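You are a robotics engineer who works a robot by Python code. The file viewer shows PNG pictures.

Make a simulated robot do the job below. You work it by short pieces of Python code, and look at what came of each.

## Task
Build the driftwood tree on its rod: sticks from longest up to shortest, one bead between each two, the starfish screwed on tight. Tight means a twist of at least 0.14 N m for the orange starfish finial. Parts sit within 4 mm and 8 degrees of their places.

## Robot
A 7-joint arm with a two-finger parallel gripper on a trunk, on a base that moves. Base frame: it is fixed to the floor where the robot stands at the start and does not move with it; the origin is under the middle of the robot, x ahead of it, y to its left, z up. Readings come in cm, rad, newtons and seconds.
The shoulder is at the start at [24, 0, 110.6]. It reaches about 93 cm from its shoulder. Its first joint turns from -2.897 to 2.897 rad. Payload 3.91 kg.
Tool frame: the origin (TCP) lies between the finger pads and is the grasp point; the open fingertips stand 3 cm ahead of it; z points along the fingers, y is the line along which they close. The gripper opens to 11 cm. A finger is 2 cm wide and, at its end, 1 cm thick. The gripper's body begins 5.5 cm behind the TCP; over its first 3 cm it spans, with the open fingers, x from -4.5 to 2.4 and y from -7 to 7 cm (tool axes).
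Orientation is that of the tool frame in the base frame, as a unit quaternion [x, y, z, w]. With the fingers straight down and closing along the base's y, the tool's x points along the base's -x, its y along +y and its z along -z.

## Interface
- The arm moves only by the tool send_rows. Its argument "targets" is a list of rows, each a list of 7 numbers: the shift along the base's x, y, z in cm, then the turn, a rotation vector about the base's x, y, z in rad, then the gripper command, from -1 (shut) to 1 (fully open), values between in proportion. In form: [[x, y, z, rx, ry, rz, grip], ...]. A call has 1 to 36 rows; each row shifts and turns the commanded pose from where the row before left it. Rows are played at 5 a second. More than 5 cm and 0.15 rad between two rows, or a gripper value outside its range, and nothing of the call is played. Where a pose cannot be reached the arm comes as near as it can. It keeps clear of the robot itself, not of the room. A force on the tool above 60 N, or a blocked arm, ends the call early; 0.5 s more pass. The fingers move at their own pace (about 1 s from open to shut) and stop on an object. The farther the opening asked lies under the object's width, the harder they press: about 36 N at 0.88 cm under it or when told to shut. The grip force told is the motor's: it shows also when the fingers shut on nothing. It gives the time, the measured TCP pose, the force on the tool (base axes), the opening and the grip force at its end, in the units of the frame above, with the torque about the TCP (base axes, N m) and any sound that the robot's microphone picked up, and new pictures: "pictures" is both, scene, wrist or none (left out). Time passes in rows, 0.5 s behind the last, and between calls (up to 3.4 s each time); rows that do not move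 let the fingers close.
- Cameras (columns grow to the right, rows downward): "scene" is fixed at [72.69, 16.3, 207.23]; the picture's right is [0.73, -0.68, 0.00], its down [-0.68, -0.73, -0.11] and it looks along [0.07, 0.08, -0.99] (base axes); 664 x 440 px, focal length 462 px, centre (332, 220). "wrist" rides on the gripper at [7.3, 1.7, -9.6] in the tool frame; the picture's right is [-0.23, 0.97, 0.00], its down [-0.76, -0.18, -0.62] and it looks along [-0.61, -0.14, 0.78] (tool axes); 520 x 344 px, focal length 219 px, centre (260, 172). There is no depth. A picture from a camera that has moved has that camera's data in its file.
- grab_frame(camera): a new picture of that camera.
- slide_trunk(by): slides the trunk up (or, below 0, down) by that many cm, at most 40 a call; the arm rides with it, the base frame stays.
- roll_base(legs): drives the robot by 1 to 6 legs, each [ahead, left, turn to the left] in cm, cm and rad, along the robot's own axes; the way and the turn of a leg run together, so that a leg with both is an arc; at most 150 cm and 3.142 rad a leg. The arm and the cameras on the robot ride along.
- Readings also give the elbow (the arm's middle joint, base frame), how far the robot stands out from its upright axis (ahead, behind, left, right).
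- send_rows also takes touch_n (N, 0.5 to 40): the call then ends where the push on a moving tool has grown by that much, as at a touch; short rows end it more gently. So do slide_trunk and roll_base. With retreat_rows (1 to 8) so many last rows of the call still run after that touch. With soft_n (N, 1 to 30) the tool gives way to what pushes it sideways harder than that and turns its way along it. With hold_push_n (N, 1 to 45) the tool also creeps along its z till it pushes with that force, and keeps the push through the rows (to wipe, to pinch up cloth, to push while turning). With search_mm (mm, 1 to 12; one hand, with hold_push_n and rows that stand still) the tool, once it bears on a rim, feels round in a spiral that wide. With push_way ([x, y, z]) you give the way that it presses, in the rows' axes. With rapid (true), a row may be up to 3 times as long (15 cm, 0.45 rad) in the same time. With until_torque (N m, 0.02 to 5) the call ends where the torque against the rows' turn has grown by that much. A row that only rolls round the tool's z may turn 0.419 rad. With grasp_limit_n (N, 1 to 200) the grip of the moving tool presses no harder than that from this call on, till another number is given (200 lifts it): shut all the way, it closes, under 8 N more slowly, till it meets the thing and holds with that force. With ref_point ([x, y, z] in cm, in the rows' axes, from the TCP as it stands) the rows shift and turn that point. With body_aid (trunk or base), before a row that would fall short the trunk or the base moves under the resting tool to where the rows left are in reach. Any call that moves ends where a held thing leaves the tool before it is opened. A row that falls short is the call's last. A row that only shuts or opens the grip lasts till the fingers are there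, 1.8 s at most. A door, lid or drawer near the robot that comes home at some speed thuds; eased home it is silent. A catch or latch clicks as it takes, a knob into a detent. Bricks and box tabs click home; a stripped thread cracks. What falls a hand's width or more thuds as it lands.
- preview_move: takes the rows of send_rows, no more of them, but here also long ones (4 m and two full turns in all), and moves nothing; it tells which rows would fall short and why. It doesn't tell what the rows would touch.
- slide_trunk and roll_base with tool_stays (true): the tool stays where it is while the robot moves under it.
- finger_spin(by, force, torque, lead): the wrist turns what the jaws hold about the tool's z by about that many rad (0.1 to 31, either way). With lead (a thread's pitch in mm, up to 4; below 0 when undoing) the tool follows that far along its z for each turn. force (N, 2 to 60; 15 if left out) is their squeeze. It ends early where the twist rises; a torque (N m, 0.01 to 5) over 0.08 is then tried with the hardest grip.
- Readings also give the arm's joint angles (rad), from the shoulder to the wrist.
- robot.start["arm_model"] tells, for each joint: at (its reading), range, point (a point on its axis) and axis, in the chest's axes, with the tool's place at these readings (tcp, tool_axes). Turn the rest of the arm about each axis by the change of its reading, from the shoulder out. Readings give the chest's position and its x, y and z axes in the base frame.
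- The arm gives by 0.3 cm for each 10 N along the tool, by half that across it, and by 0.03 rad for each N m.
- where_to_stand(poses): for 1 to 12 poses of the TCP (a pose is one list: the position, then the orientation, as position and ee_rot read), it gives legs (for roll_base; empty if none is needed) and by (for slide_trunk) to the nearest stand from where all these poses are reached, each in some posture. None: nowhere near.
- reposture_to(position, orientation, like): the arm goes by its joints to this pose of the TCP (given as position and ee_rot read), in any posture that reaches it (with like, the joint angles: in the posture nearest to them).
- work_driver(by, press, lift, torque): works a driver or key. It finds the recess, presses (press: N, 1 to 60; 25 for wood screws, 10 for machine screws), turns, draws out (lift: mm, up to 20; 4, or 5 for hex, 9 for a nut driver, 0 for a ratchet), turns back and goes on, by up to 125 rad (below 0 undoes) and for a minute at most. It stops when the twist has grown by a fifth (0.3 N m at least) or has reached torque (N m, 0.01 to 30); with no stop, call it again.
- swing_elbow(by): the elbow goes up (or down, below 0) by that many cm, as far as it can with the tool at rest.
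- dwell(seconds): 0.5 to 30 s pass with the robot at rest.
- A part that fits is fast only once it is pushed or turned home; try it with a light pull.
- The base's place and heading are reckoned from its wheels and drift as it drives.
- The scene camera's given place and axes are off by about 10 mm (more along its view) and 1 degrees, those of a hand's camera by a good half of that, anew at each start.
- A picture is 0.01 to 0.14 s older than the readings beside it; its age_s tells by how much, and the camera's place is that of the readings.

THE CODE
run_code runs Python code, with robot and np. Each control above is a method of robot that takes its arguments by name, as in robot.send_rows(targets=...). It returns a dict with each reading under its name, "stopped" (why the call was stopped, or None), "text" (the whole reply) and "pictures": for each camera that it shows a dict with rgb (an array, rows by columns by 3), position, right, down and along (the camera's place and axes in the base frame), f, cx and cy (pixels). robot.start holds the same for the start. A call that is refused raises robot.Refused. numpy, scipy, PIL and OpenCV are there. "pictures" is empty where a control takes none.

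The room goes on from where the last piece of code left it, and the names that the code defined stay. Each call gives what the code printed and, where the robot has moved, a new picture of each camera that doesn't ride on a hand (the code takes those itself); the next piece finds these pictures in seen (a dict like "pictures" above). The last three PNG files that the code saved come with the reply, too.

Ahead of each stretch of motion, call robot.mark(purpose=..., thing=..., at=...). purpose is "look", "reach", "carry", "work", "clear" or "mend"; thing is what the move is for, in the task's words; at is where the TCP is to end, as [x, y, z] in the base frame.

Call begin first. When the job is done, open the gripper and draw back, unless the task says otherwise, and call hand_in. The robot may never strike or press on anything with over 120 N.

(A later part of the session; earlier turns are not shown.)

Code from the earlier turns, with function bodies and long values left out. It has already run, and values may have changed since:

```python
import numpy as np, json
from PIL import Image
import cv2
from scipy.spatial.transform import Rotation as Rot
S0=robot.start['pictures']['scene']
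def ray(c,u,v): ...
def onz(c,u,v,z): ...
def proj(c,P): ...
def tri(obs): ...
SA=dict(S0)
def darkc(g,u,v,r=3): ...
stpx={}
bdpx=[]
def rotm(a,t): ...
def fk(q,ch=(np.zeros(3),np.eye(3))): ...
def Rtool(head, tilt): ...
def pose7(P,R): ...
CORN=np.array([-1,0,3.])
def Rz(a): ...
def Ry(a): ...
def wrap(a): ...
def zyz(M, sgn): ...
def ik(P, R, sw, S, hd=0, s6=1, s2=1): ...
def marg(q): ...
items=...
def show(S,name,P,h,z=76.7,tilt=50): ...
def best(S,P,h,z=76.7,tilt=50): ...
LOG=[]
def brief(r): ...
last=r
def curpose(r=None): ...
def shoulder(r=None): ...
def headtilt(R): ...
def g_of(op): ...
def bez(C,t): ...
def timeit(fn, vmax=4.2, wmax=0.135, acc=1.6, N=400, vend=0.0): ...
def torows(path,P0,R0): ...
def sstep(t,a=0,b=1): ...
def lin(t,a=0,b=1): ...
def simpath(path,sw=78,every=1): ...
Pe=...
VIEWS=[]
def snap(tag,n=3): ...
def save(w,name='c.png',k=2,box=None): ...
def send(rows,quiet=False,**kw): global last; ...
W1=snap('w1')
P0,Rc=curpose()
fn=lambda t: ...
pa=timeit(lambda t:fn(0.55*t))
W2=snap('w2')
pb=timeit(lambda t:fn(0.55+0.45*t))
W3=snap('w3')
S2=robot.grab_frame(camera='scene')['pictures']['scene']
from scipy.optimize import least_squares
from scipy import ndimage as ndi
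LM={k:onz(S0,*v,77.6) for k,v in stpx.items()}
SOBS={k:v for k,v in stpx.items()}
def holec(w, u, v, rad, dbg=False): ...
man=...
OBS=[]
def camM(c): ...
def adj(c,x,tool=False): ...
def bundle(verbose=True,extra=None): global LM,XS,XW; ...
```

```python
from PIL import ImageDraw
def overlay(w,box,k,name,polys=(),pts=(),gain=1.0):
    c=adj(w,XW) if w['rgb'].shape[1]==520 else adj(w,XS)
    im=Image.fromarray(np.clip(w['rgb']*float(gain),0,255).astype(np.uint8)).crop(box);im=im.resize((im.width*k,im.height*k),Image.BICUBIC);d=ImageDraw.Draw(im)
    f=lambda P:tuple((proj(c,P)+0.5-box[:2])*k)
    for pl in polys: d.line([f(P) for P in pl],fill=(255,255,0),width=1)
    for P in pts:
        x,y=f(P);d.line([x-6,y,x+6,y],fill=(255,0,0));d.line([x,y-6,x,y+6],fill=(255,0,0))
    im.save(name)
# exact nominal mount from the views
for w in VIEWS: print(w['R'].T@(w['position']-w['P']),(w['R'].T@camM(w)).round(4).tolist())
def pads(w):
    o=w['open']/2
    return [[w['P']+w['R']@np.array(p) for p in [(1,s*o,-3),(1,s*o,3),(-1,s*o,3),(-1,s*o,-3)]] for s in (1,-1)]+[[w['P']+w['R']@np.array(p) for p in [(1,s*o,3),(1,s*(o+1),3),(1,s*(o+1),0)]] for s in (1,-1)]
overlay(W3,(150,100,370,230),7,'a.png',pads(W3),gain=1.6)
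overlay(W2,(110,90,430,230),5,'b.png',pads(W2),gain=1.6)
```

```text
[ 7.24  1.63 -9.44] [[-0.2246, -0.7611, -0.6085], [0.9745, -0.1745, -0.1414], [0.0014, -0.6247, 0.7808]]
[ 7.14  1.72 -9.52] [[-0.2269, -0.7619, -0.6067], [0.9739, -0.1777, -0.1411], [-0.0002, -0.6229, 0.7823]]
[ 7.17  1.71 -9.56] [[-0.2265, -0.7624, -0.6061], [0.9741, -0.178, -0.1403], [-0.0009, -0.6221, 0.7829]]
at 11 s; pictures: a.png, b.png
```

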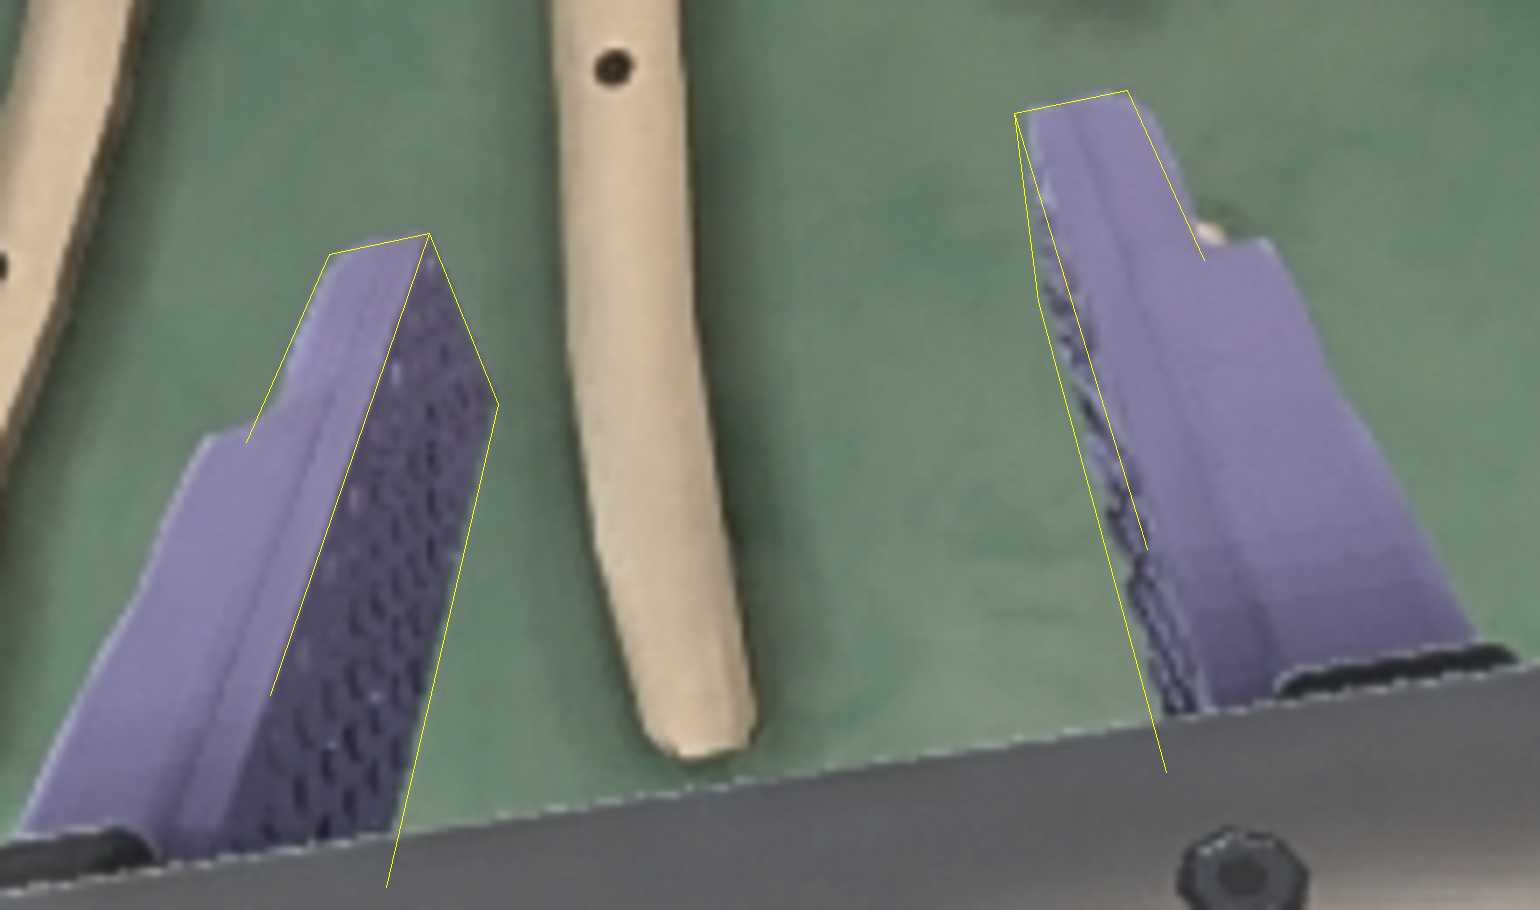

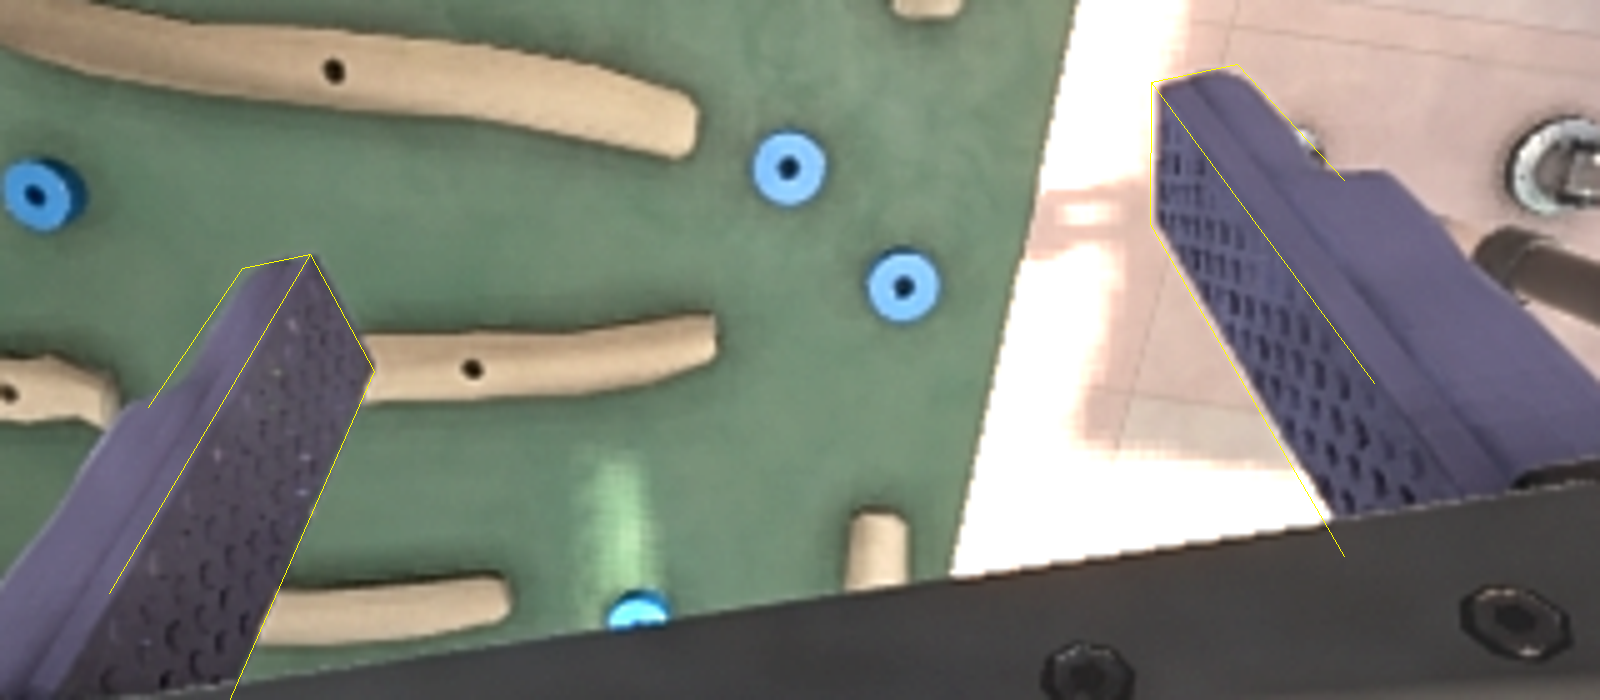

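```python
az=np.radians(13.1);el=np.arcsin(0.6232)
mr=np.array([-np.sin(az),np.cos(az),0]);ma=np.array([-np.cos(az)*np.sin(el),-np.sin(az)*np.sin(el),np.cos(el)])
MC=np.c_[mr,np.cross(ma,mr),ma];MP=np.array([7.305,1.70,-9.6]);print(MC.round(4).tolist())
TOOLCAM=dict(position=MP,right=MC[:,0],down=MC[:,1],along=MC[:,2],f=219.2,cx=260.,cy=172.)
def campose(w):
    M=camM(w);U,_,Vt=np.linalg.svd(M);R=U@Vt@MC.T;return np.array(w['position'])-R@MP,R
FO=[((1,-2.75,3),(150+431/7,100+236/7)),((-1,-2.75,3),(150+497/7,100+405/7)),((1,2.75,3),(150+1026/7,100+112/7)),((-1,2.75,3),(150+1050/7,100+300/7)),
    ((1,-5.5,3),(110+311/5,90+254/5)),((-1,-5.5,3),(110+375/5,90+371/5)),((1,5.5,3),(110+1159/5,90+86/5)),((-1,5.5,3),(110+1157/5,90+223/5))]
def fextra(xw,L):
    c=adj(TOOLCAM,xw);return np.concatenate([(proj(c,P)-(np.array(uv)-0.5))/0.8 for P,uv in FO])
bundle(extra=fextra);print(fextra(XW,None)*0.8)
def snap(tag,n=3):
    ws=[robot.grab_frame(camera='wrist')['pictures']['wrist'] for i in range(n)]
    w=dict(ws[-1]);w['rgb']=np.mean([x['rgb'] for x in ws],0).round().astype(np.uint8)
    w['tag']=tag;w['P'],w['R']=campose(w);w['open']=last['opening'];VIEWS.append(w);return w
for w in VIEWS: w['P'],w['R']=campose(w);print(w['P'],headtilt(w['R']))
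def circ(P,r,n=40): return [np.array(P)+[r*np.cos(a),r*np.sin(a),0] for a in np.linspace(0,2*np.pi,n)]
b=LM['b3'];overlay(W3,(352,62,392,98),25,'a.png',[circ(b,1.45),circ(b-[0,0,1.0],1.45),circ(b,0.42)],gain=1.8)
b=LM['b4'];overlay(W1,(476,44,516,80),25,'b.png',[circ(b,1.45),circ(b-[0,0,1.0],1.45),circ(b,0.42)],gain=1.5)
save(W1,'c.png',12,(265,120,355,210))
```

```text
[[-0.2267, -0.7617, -0.607], [0.974, -0.1773, -0.1412], [0.0, -0.6232, 0.7821]]
XW [0.11 0.22 0.06] [-0.09  0.57 -0.38] -0.0025947051494400555 sd [0.03 0.03 0.07] [0.09 0.07 0.06]
XS [ 0.11 -0.2  -0.77] [ 0.73  0.05 -0.65] -0.000886549057507888
rms 0.3098610602851694
A [106.48  63.94  76.95] [0.13 0.15 0.2 ]
B [110.09  49.09  76.9 ] [0.14 0.09 0.22]
C [116.26  37.77  76.97] [0.14 0.06 0.19]
D [79.41 54.64 76.93] [0.1  0.13 0.22]
E [95.61 35.85 76.93] [0.09 0.08 0.2 ]
F [100.01  24.05  76.94] [0.07 0.05 0.16]
G [96.77 16.57 76.88] [0.06 0.07 0.15]
H [78.01 12.71 76.97] [0.06 0.05 0.17]
I [113.93  -5.3   76.93] [0.14 0.12 0.22]
J [ 75.33 -11.45  76.94] [0.08 0.09 0.2 ]
b0 [85.   71.54 76.79] [0.12 0.17 0.15]
b1 [89.27 63.32 76.79] [0.11 0.14 0.15]
b2 [88.89 48.26 76.79] [0.1  0.1  0.15]
b3 [113.13  29.17  76.79] [0.11 0.05 0.15]
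b4 [77.94 31.85 76.79] [0.06 0.07 0.15]
b5 [82.62 27.27 76.79] [0.07 0.06 0.15]
b6 [113.58   6.54  76.79] [0.13 0.1  0.15]
b7 [77.4  -1.28 76.79] [0.08 0.08 0.15]
b8 [ 75.56 -25.68  76.79] [0.09 0.11 0.15]
w1 b8 [ 0.  -0.1]; w1 J [ 0.1 -0.1]; w1 b7 [-0.  -0.1]; w1 H [-0.  -0.2]; w1 b4 [ 0.1 -0.1]; w1 b5 [-0.  0.]; w1 E [0.  0.1]; w1 F [0.  0.1]; w1 B [0.1 0.3]; w2 G [ 0.1 -0. ]; w2 F [ 0. -0.]; w2 H [-0.2 -0. ]; w2 b5 [-0.1 -0.1]; w2 b4 [-0.2  0. ]; w2 b3 [-0.2  0. ]; w2 C [-0.2  0.1]; w2 E [-0.  -0.1]; w3 A [0.1 0.1]; w3 B [0.1 0.2]; w3 C [-0.1  0.2]; w3 b3 [-0.1  0. ]; w3 F [-0.  -0.1]; w3 G [ 0.1 -0. ]; [ 0.08 -0.59  0.58 -0.06 -0.46 -0.17 -0.48  0.29  0.37  0.33  0.29  0.41  0.04 -0.74  0.05  0.67]
[ 64.82 -15.05 115.81] (np.float64(-179.7623078394189), np.float64(0.02497524178670196))
[ 82.44  24.68 107.92] (np.float64(-77.18416892357322), np.float64(17.63736405485291))
[96.87 42.98 95.83] (np.float64(7.338717475414484), np.float64(49.951997175904765))
at 11 s; pictures: a.png, b.png, c.png
```

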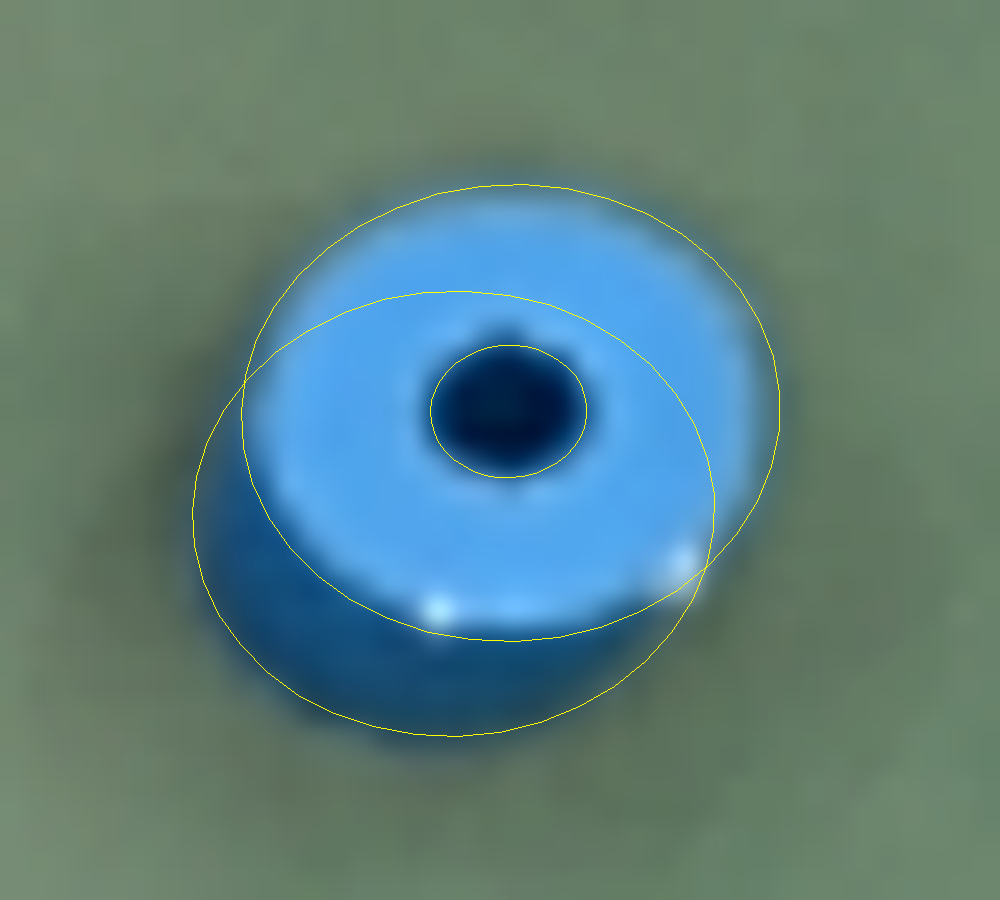

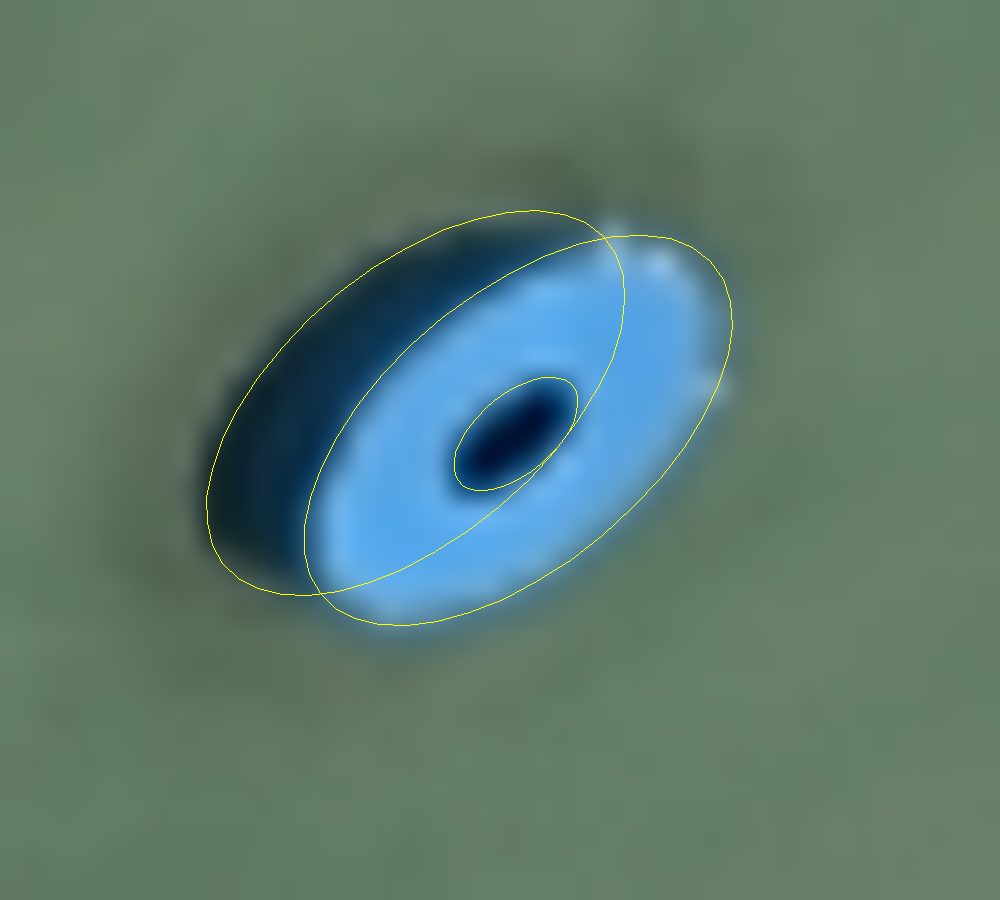

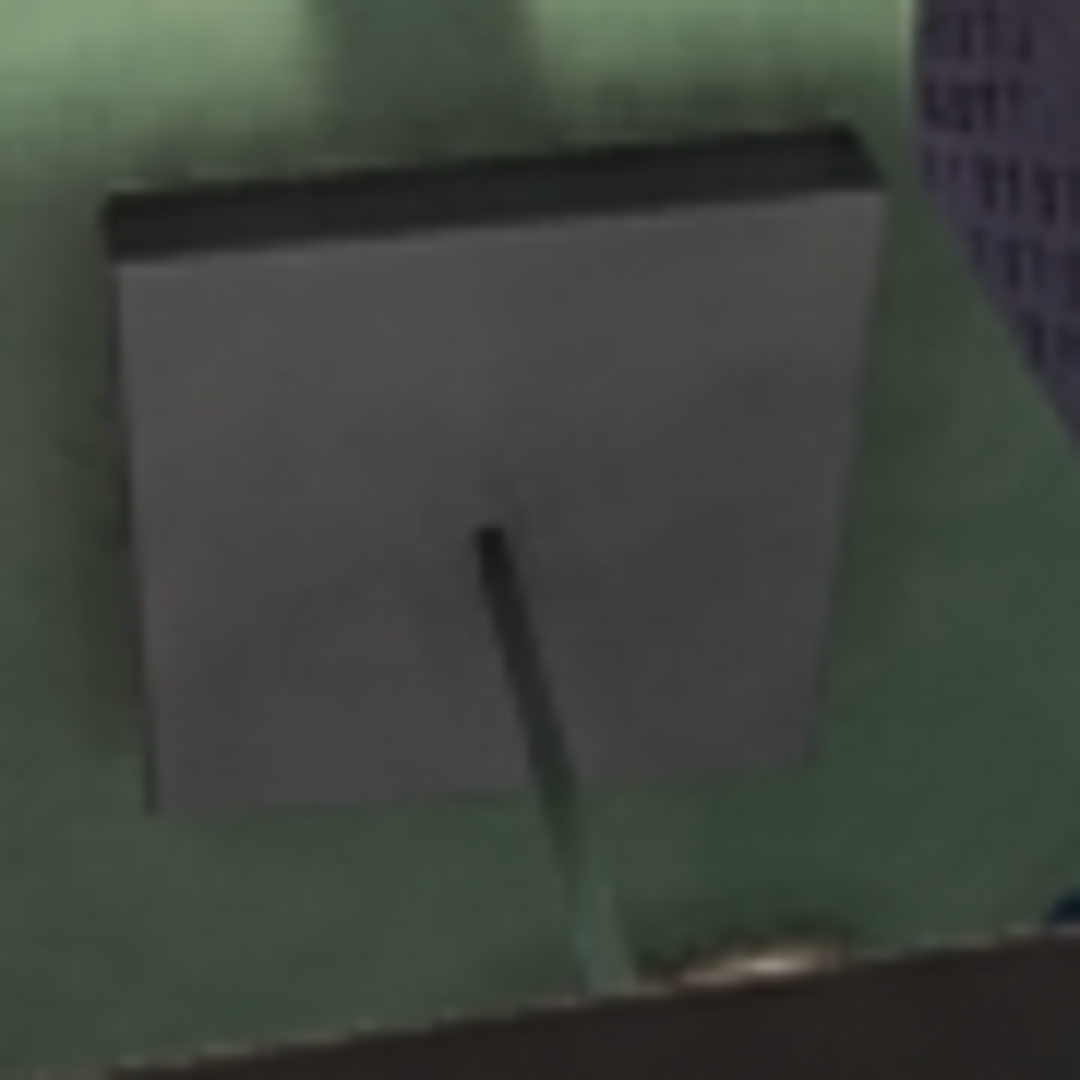

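```python
cs=adj(S0,XS);c1=adj(W1,XW)
z2=lambda x,y,box,k:(box[0]+x/k-0.5,box[1]+y/k-0.5)
bx=(265,120)
cor=[tri([(cs,*z2(*a,(300,180),5)),(c1,*z2(*b,bx,12))]) for a,b in [((546,517),(885,192)),((768,351),(812,762)),((945,578),(158,812)),((722,748),(118,264))]]
for c in cor: print(c)
cen=np.mean([c[0] for c in cor],0);print('centre',cen)
print('rod foot',tri([(cs,*z2(297,387,(435,270),20)),(c1,*z2(490,540,bx,12))]))
for (x,y),c in (((852,126),cor[0][0]),((103,198),cor[3][0])):
    o,d=ray(c1,*z2(x,y,bx,12));t=((c-o)[:2]@d[:2])/(d[:2]@d[:2]);print('plate bottom',o+t*d)
o,d=ray(cs,*z2(925,477,(435,270),20));t=((cen-o)[:2]@d[:2])/(d[:2]@d[:2]);print('rod top',o+t*d)
print('finial',onz(cs,*z2(475,618,(255,110),20),77.5))
def rect(w,C,head,L=6,Wd=3,res=0.04):
    c=adj(w,XW) if w['rgb'].shape[1]==520 else adj(w,XS)
    h=np.radians(head);f=np.array([np.cos(h),np.sin(h),0]);l=np.array([-f[1],f[0],0])
    a=np.arange(L,-L-1e-6,-res);b=np.arange(Wd,-Wd-1e-6,-res)
    P=np.array(C)+a[:,None,None]*f+b[None,:,None]*l;q=P-c['position'];z=q@c['along']
    u=c['cx']+c['f']*(q@c['right'])/z;v=c['cy']+c['f']*(q@c['down'])/z
    return cv2.remap(w['rgb'],u.astype(np.float32),v.astype(np.float32),cv2.INTER_CUBIC),a,b
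HEAD={k:v[1] for k,v in items.items()}
tiles=[]
for k in 'BFDAEHGJIC':
    img,a,b=rect(SA,LM[k]-[0,0,0.3],HEAD[k],L=16,Wd=3,res=0.04);img=img.copy();img[len(a)//2,::4]=255;img[::4,len(b)//2]=255;tiles.append(img)
Image.fromarray(np.hstack(tiles)).save('a.png')
tiles=[]
for k,w in (('B',W3),('A',W3),('C',W3),('F',W2),('G',W2),('H',W2),('E',W1),('J',W1),('H',W1)):
    img,a,b=rect(w,LM[k],HEAD[k],L=16,Wd=3,res=0.04);img=img.copy();img[len(a)//2,::4]=255;img[::4,len(b)//2]=255;tiles.append(img)
Image.fromarray(np.hstack(tiles)).save('b.png')
```

```text
(array([87.57,  0.08, 78.48]), [array([0.3, 0. ]), array([ 0.3, -0.3])])
(array([103.05,  -1.57,  78.54]), [array([-0., -0.]), array([-0.,  0.])])
(array([101.55, -17.21,  78.29]), [array([-0.2, -0.1]), array([-0.2,  0.1])])
(array([ 85.98, -15.48,  78.46]), [array([-0., -0.]), array([-0.,  0.])])
centre [94.54 -8.54 78.44]
rod foot (array([94.67, -8.59, 78.63]), [array([-0.1, -0. ]), array([-0.1,  0.1])])
plate bottom [87.56  0.09 75.81]
plate bottom [ 85.96 -15.64  75.67]
rod top [ 94.42  -8.65 106.14]
finial [87.96 55.32 77.5 ]
at 11 s; pictures: a.png, b.png
```

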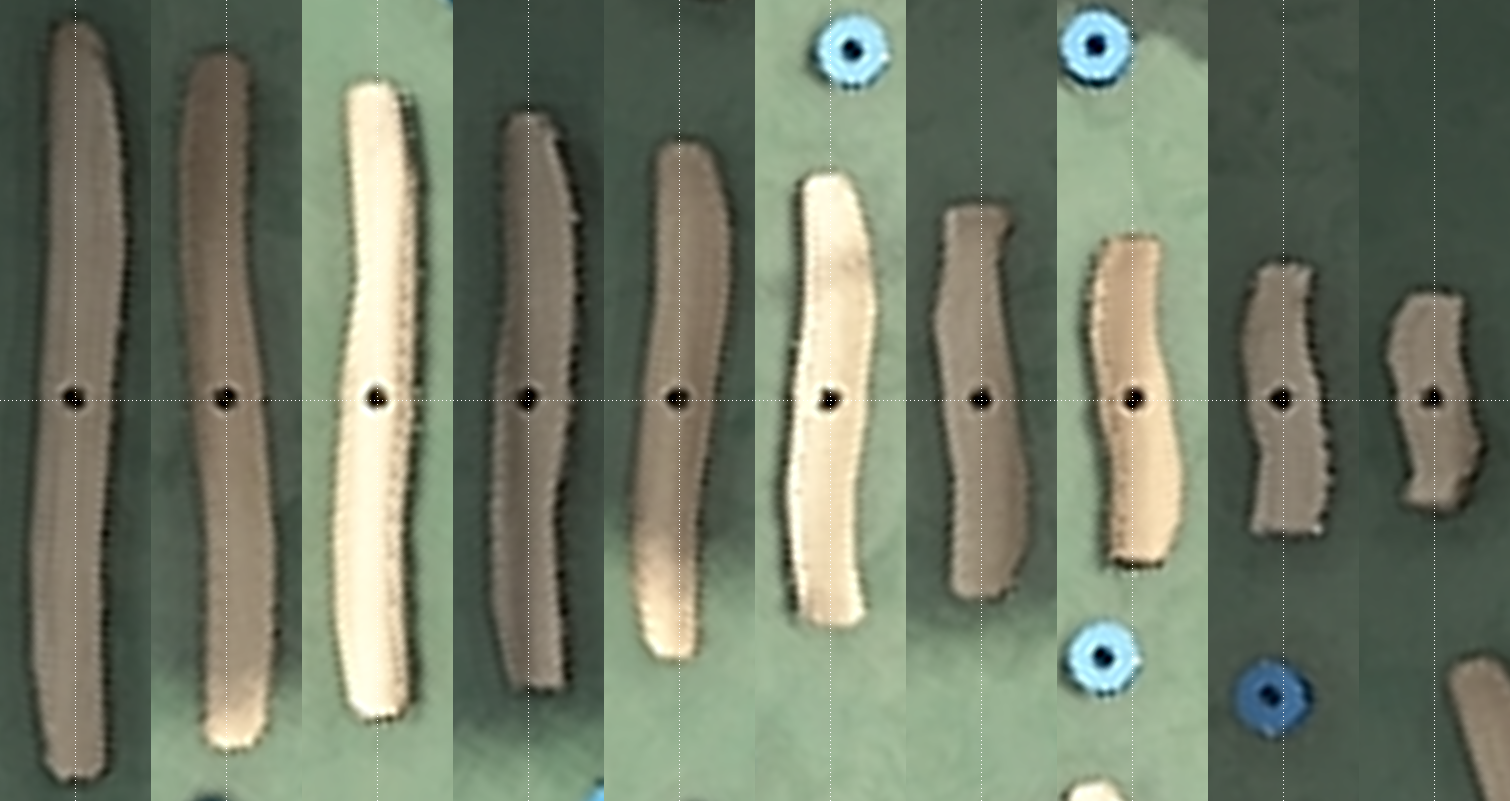

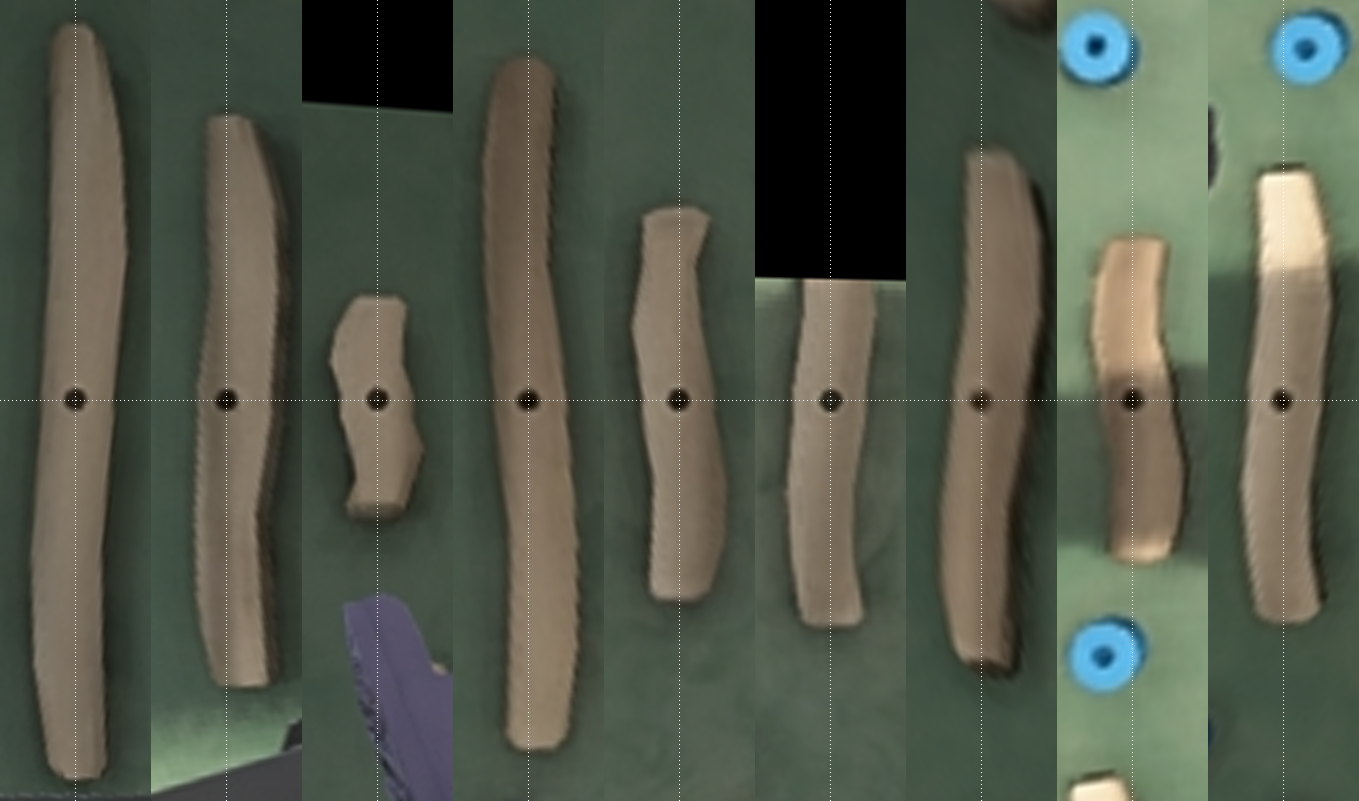

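```python
ZT=75.7;TILT=50;UP=np.array([0,0,1.])
def hv(h): return np.array([np.cos(np.radians(h)),np.sin(np.radians(h)),0])
def now():
    w=robot.grab_frame(camera='wrist')['pictures']['wrist'];return campose(w)
def grasp_pose(C,h,zc=0.2,back=0.1):
    R=Rtool(h,TILT);return np.array([C[0],C[1],ZT+zc])+hv(h)*back-R@CORN,R
def slerp(Ra,Rb,t): return Rot.from_rotvec(Rot.from_matrix(Rb@Ra.T).as_rotvec()*t).as_matrix()@Ra
def move(ctrl,Re,g0,g1=None,vmax=4.2,acc=1.6,ra=0,rb=1,ga=0,gb=1,start=None,dry=False,**kw):
    P0,Rc=start or now();g1=g0 if g1 is None else g1
    C=[P0]+list(ctrl)
    path=timeit(lambda t:(bez(C,t),slerp(Rc,Re,sstep(t,ra,rb)),g0+(g1-g0)*sstep(t,ga,gb)),vmax=vmax,acc=acc)
    rows=torows(path,P0,Rc)
    pv=robot.preview_move(targets=rows)['text']
    if dry: print(len(rows),pv);return path
    if pv!='every row is in reach': print(pv);raise RuntimeError('out of reach')
    return send(rows,**kw)
G5=g_of(5.0)
Pg,Rg=grasp_pose(LM['B'],5)
robot.mark(purpose='reach',thing='longest stick',at=list(map(float,Pg)))
move([Pg+[-4,-1,12],Pg+[0,0,7],Pg+[0,0,3.5]],Rg,0,G5)
w=snap('preB');print(w['P']-Pg,headtilt(w['R']))
def seen_holes(w,names):
    c=adj(w,XW)
    for n in names:
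        uv=proj(c,LM[n]);dep=(LM[n]-c['position'])@c['along']
        h=holec(w,*uv,0.42*w['f']/dep)
        if h is None: print(n,'none');continue
        print(n,h[0],'pred err',(h[0]-uv),'dia',round(2*h[1]*dep/w['f'],2),'contrast',round(h[2]));OBS.append((w,n,h[0]))
overlay(w,(0,0,520,344),3,'a.png',pads(w),[LM[n] for n in 'ABC']+[LM['b3']])
```

```text
t 13.2 pos [108.75, 48.93, 82.31] F [-0.1, 0.9, -0.3] T [0.0, 0.0, -0.02] open 5.01 gf 0.0 stop None
   q [0.201, 1.536, -2.046, 1.48, 0.565, -1.0, -1.4] elb [81.05, 17.71, 111.74] chest [34.91, 21.62, 114.64]
[0.17 0.05 3.51] (np.float64(5.127740988511562), np.float64(49.99093403648087))
at 13 s; pictures: scene, a.png
```

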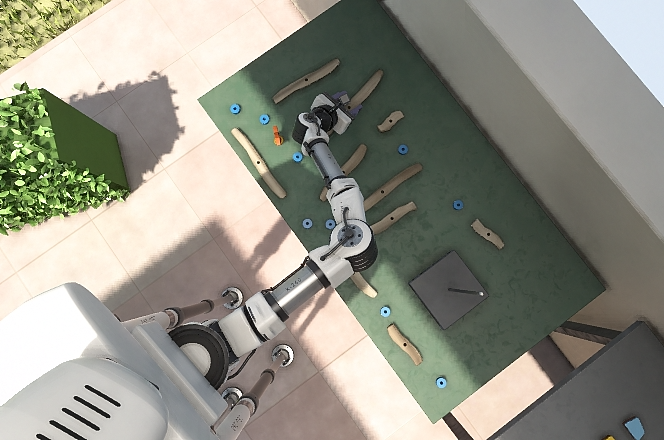

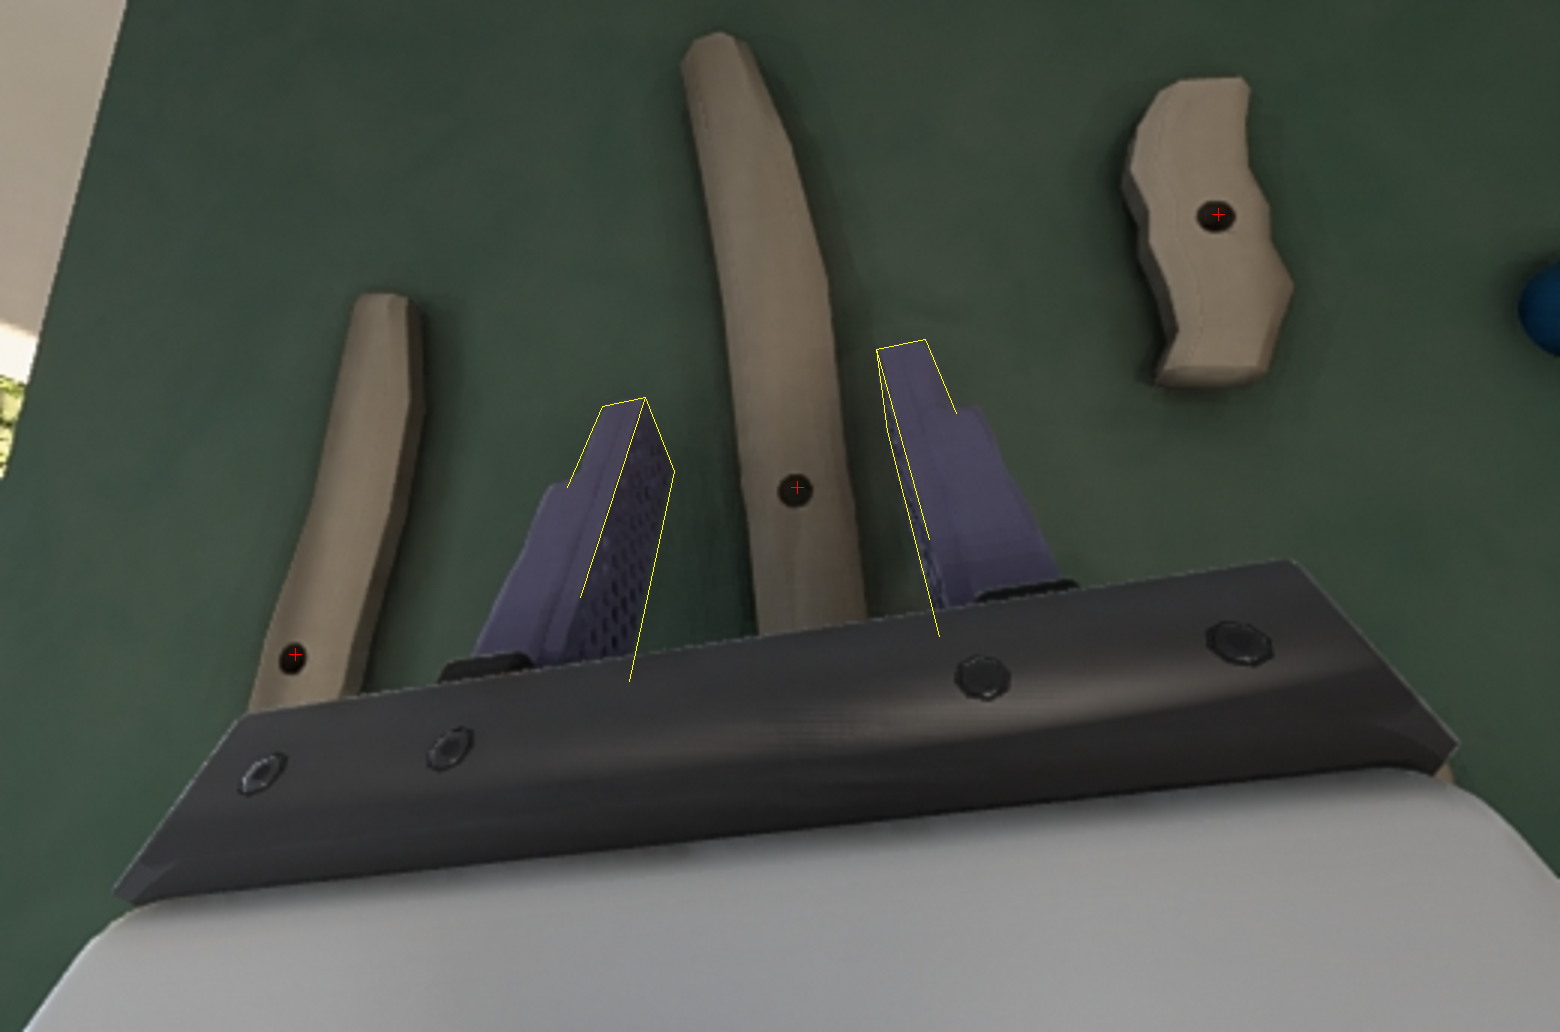

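```python
seen_holes(w,'ABC');bundle(False,fextra);print(XW[:3],np.degrees(XW[3:6]),XW[6],LM['B'],LM['b3'])
ZT=float(LM['b3'][2]-1.12);print('ZT',ZT)
Pg,Rg=grasp_pose(LM['B'],5)
r=move([Pg],Rg,G5,vmax=0.5,acc=0.5,touch_n=4)
w=snap('atB');print(w['P']-Pg,headtilt(w['R']));seen_holes(w,'B')
if r['stopped'] is None:
    r=send([[0,0,0,0,0,0,-1]],grasp_limit_n=20);print(r['text'])
    w2=snap('holdB');print(w2['P']-Pg,headtilt(w2['R']))
    save(w2,'b.png',3)
save(w,'a.png',3)
```

```text
A [ 97.01 219.26] pred err [-0.96  1.45] dia 0.86 contrast 85
B [264.69 163.21] pred err [-0.61  1.2 ] dia 0.92 contrast 59
C [404.86  71.77] pred err [-0.77  0.78] dia 0.91 contrast 94
[0.11 0.21 0.07] [-0.15  0.6  -0.42] -0.003264456626764072 [110.    49.11  76.96] [113.1   29.19  76.84]
ZT 75.72007200032728
t 15.2 pos [108.37, 48.89, 78.81] F [-0.5, 0.1, 0.3] T [0.0, 0.05, 0.01] open 5.01 gf 0.0 stop None
   q [0.175, 1.484, -2.08, 1.433, 0.515, -0.986, -1.353] elb [80.65, 18.89, 110.01] chest [34.91, 21.62, 114.62]
[-0.07  0.11  0.1 ] (np.float64(4.587836413135619), np.float64(49.9619338136949))
B [257.66 145.71] pred err [-0.67 -0.77] dia 0.91 contrast 67
t 16.5 pos [108.36, 48.9, 78.81] F [-0.7, 1.0, -0.6] T [-0.03, 0.02, 0.03] open 2.91 gf 13.3 stop None
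   q [0.175, 1.484, -2.08, 1.435, 0.515, -0.986, -1.353] elb [80.65, 18.89, 110.01] chest [34.91, 21.62, 114.62]
clock: 16.5
position: [108.36, 48.9, 78.81]
ee_rot: [0.906, 0.037, 0.422, -0.018]
contact_force: [-0.7, 1.0, -0.6]
mean force: [0.21, 0.06, 0.01]
ft_torque: [-0.03, 0.02, 0.03]
opening: 2.91
gripper_force: 13.3
joint angles: [0.175, 1.484, -2.08, 1.435, 0.515, -0.986, -1.353]
elbow: [80.65, 18.89, 110.01]
joints allow a turn about the tool's z of: [5.585, -2.094]
trunk travel left (down, up): [-66.1, 2.2]
robot x, y, heading: [20.86, 21.6, 0.004]
stands out: [90.5, 34.0, 34.0, 34.0]
chest position: [34.91, 21.62, 114.62]
chest axes: [[1.0, 0.004, 0.0], [-0.004, 1.0, 0.0], [0.0, 0.0, 1.0]]
[-0.07  0.12  0.1 ] (np.float64(4.595884883140002), np.float64(49.964021706575835))
at 17 s; pictures: scene, b.png, a.png
```

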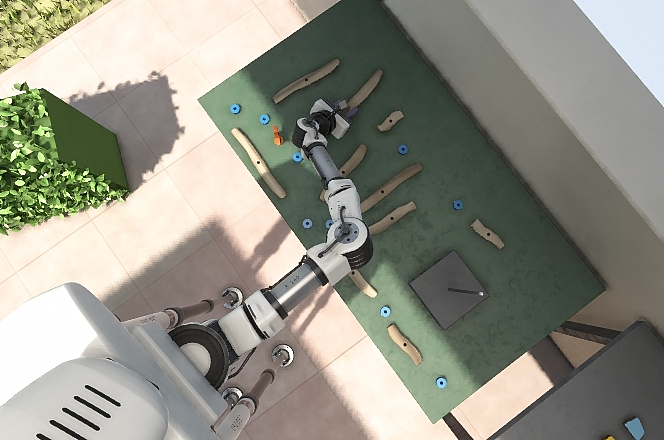

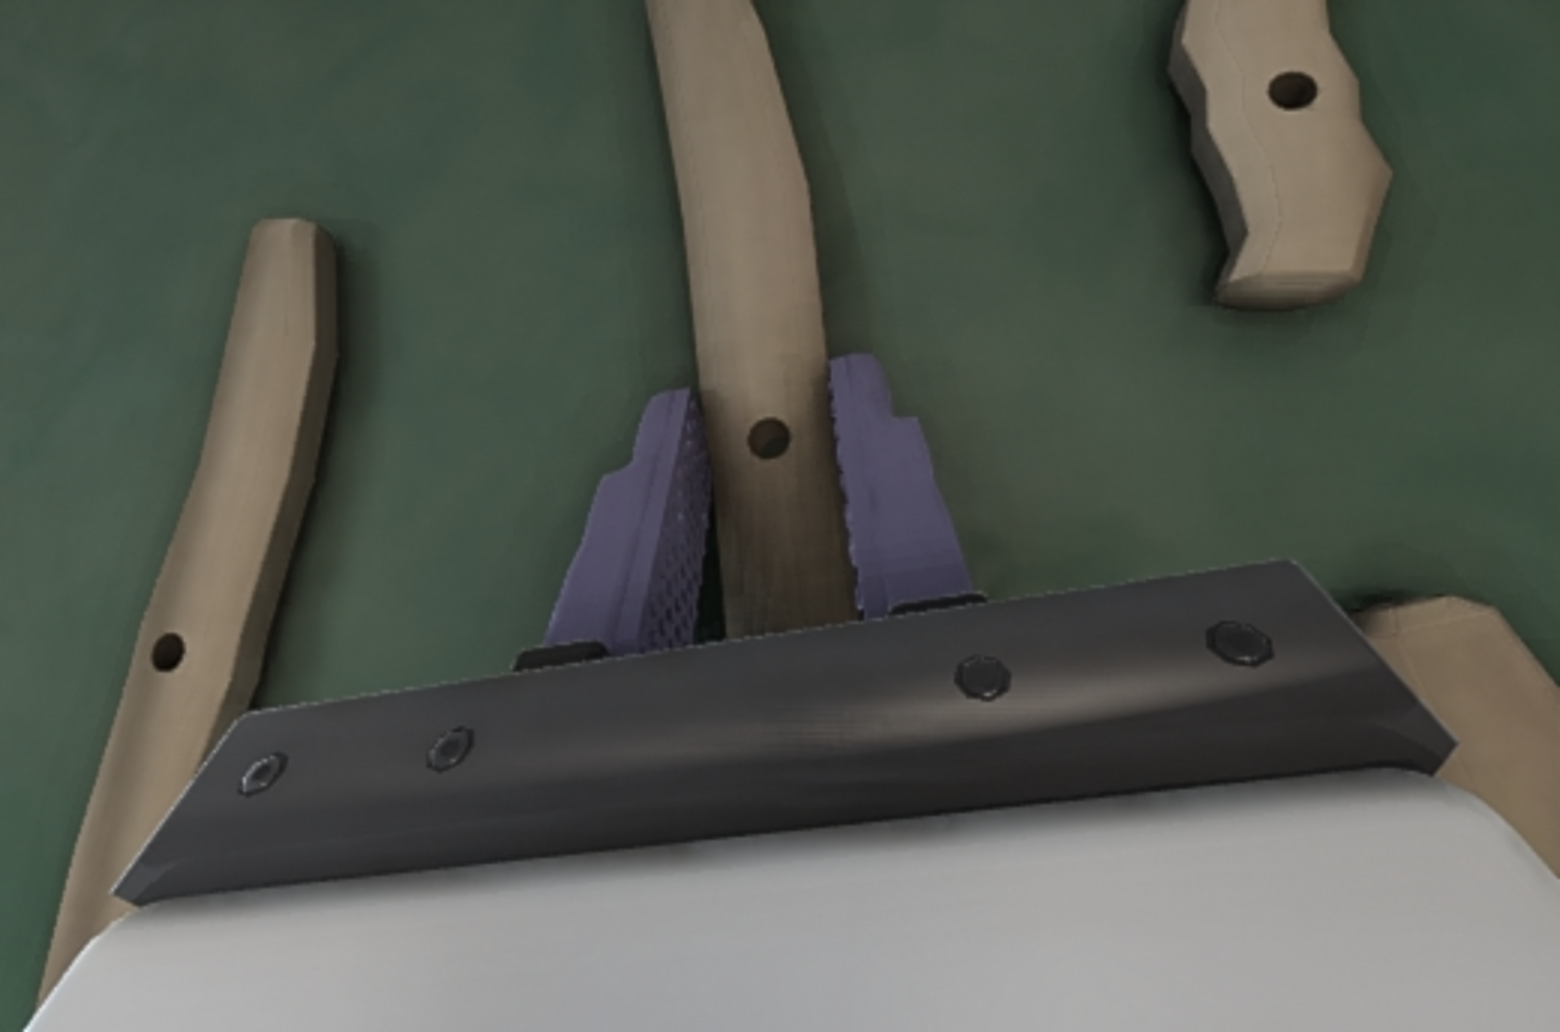

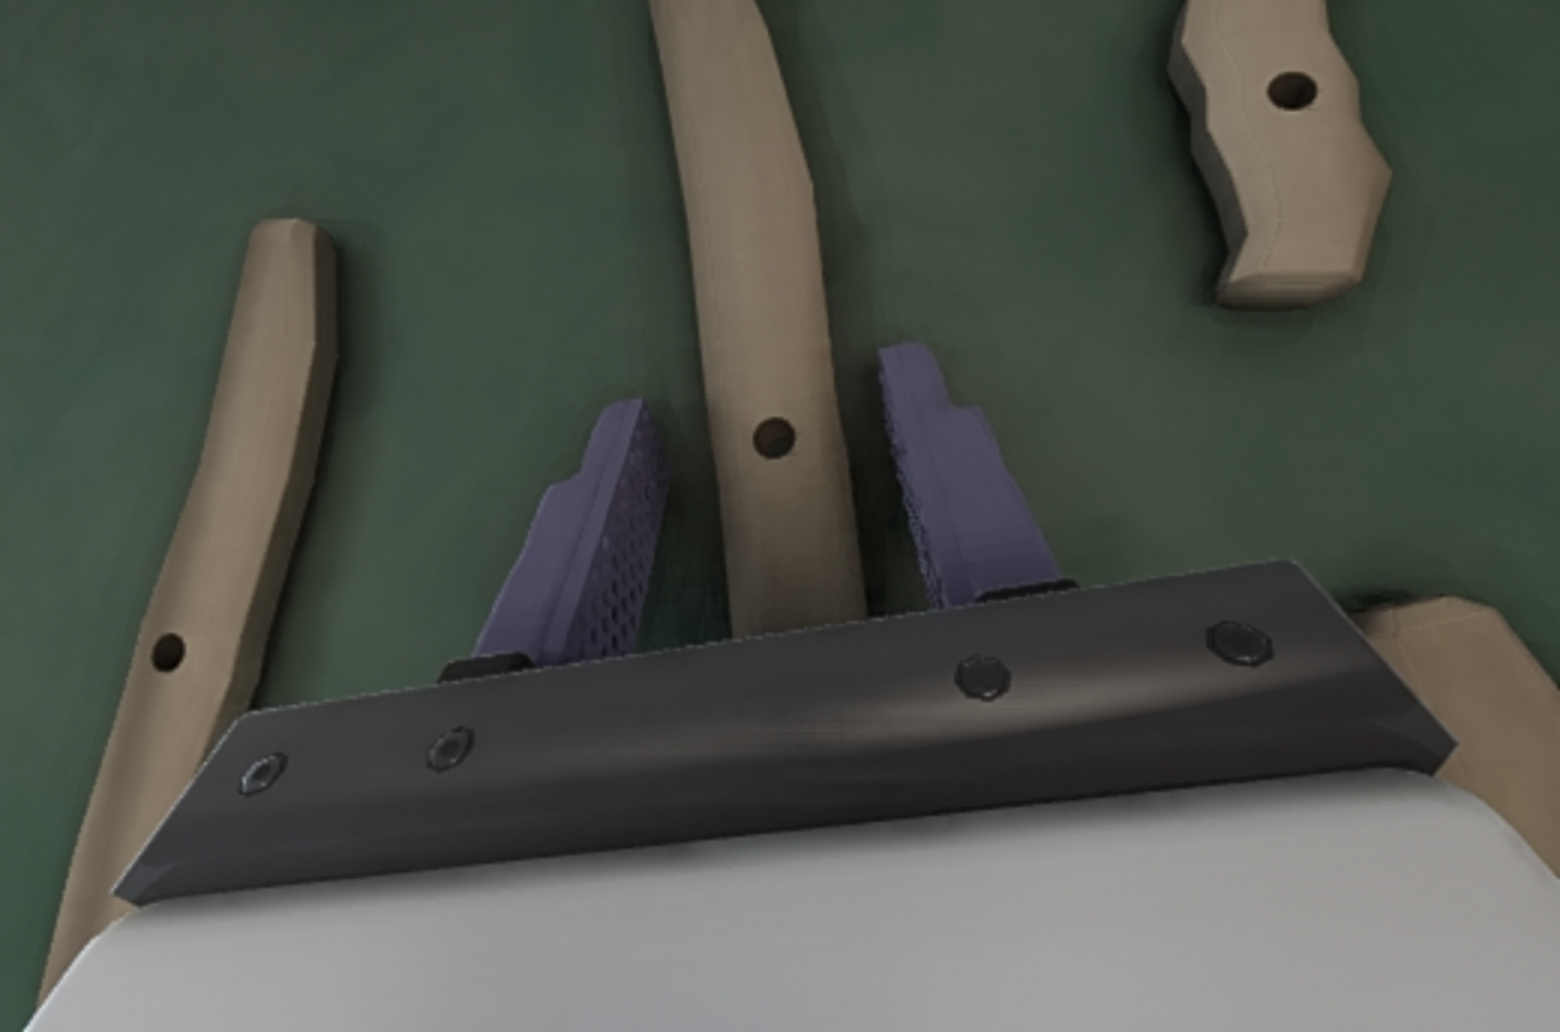

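```python
HR=-60;RR=Rtool(HR,TILT);FW=hv(HR);LF=hv(HR+90)
ROD=np.array([94.56,-8.58,106.1])
def inhand(w,ztop_tool_ref=None):
    pass
# hole (top face) in the tool frame, from the picture at the grasp
c=adj(w2,XW);h=holec(w2,256.0,145.6,6.8);Hw=onz(c,*h[0],LM['B'][2]);HT=w2['R'].T@(Hw-w2['P']);print(h,Hw,HT)
TH=LM['B'][2]-ZT
def tcp_for(Hpos,R=None): 
    R=RR if R is None else R
    return np.array(Hpos)-R@HT
Pe=tcp_for(ROD+LF*5-FW*4.5+UP*(TH+3.0))
robot.mark(purpose='carry',thing='longest stick',at=list(map(float,tcp_for([ROD[0],ROD[1],78.45+TH]))))
P0,Rc=now()
r=move([P0+UP*16,np.array([104,36,Pe[2]+2]),Pe+[2,14,1],Pe],RR,-1,ra=0.15,rb=0.95,vmax=3.8,acc=1.2)
w=snap('rod1');print(w['P']-Pe,headtilt(w['R']))
overlay(w,(0,0,520,344),3,'a.png',[],[ROD,[ROD[0],ROD[1],78.45]]+[c_[0] for c_ in cor]+[LM['I']])
```

```text
(array([255.97, 145.98]), np.float64(7.026620818261015), np.float64(49.24181207005097)) [110.04  49.27  76.96] [-0.26 -0.05  2.41]
t 21.4 pos [95.76, -0.84, 112.24] F [0.0, 0.4, -0.4] T [0.02, 0.05, 0.0] open 2.9 gf 17.0 stop None
   q [1.246, 1.922, -1.503, 1.988, 1.066, -1.686, -1.368] elb [59.06, -8.89, 127.02] chest [35.02, 21.73, 114.45]
[-0.02  0.05 -0.02] (np.float64(-59.97378517987272), np.float64(50.07175852768695))
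at 21 s; pictures: scene, a.png
```

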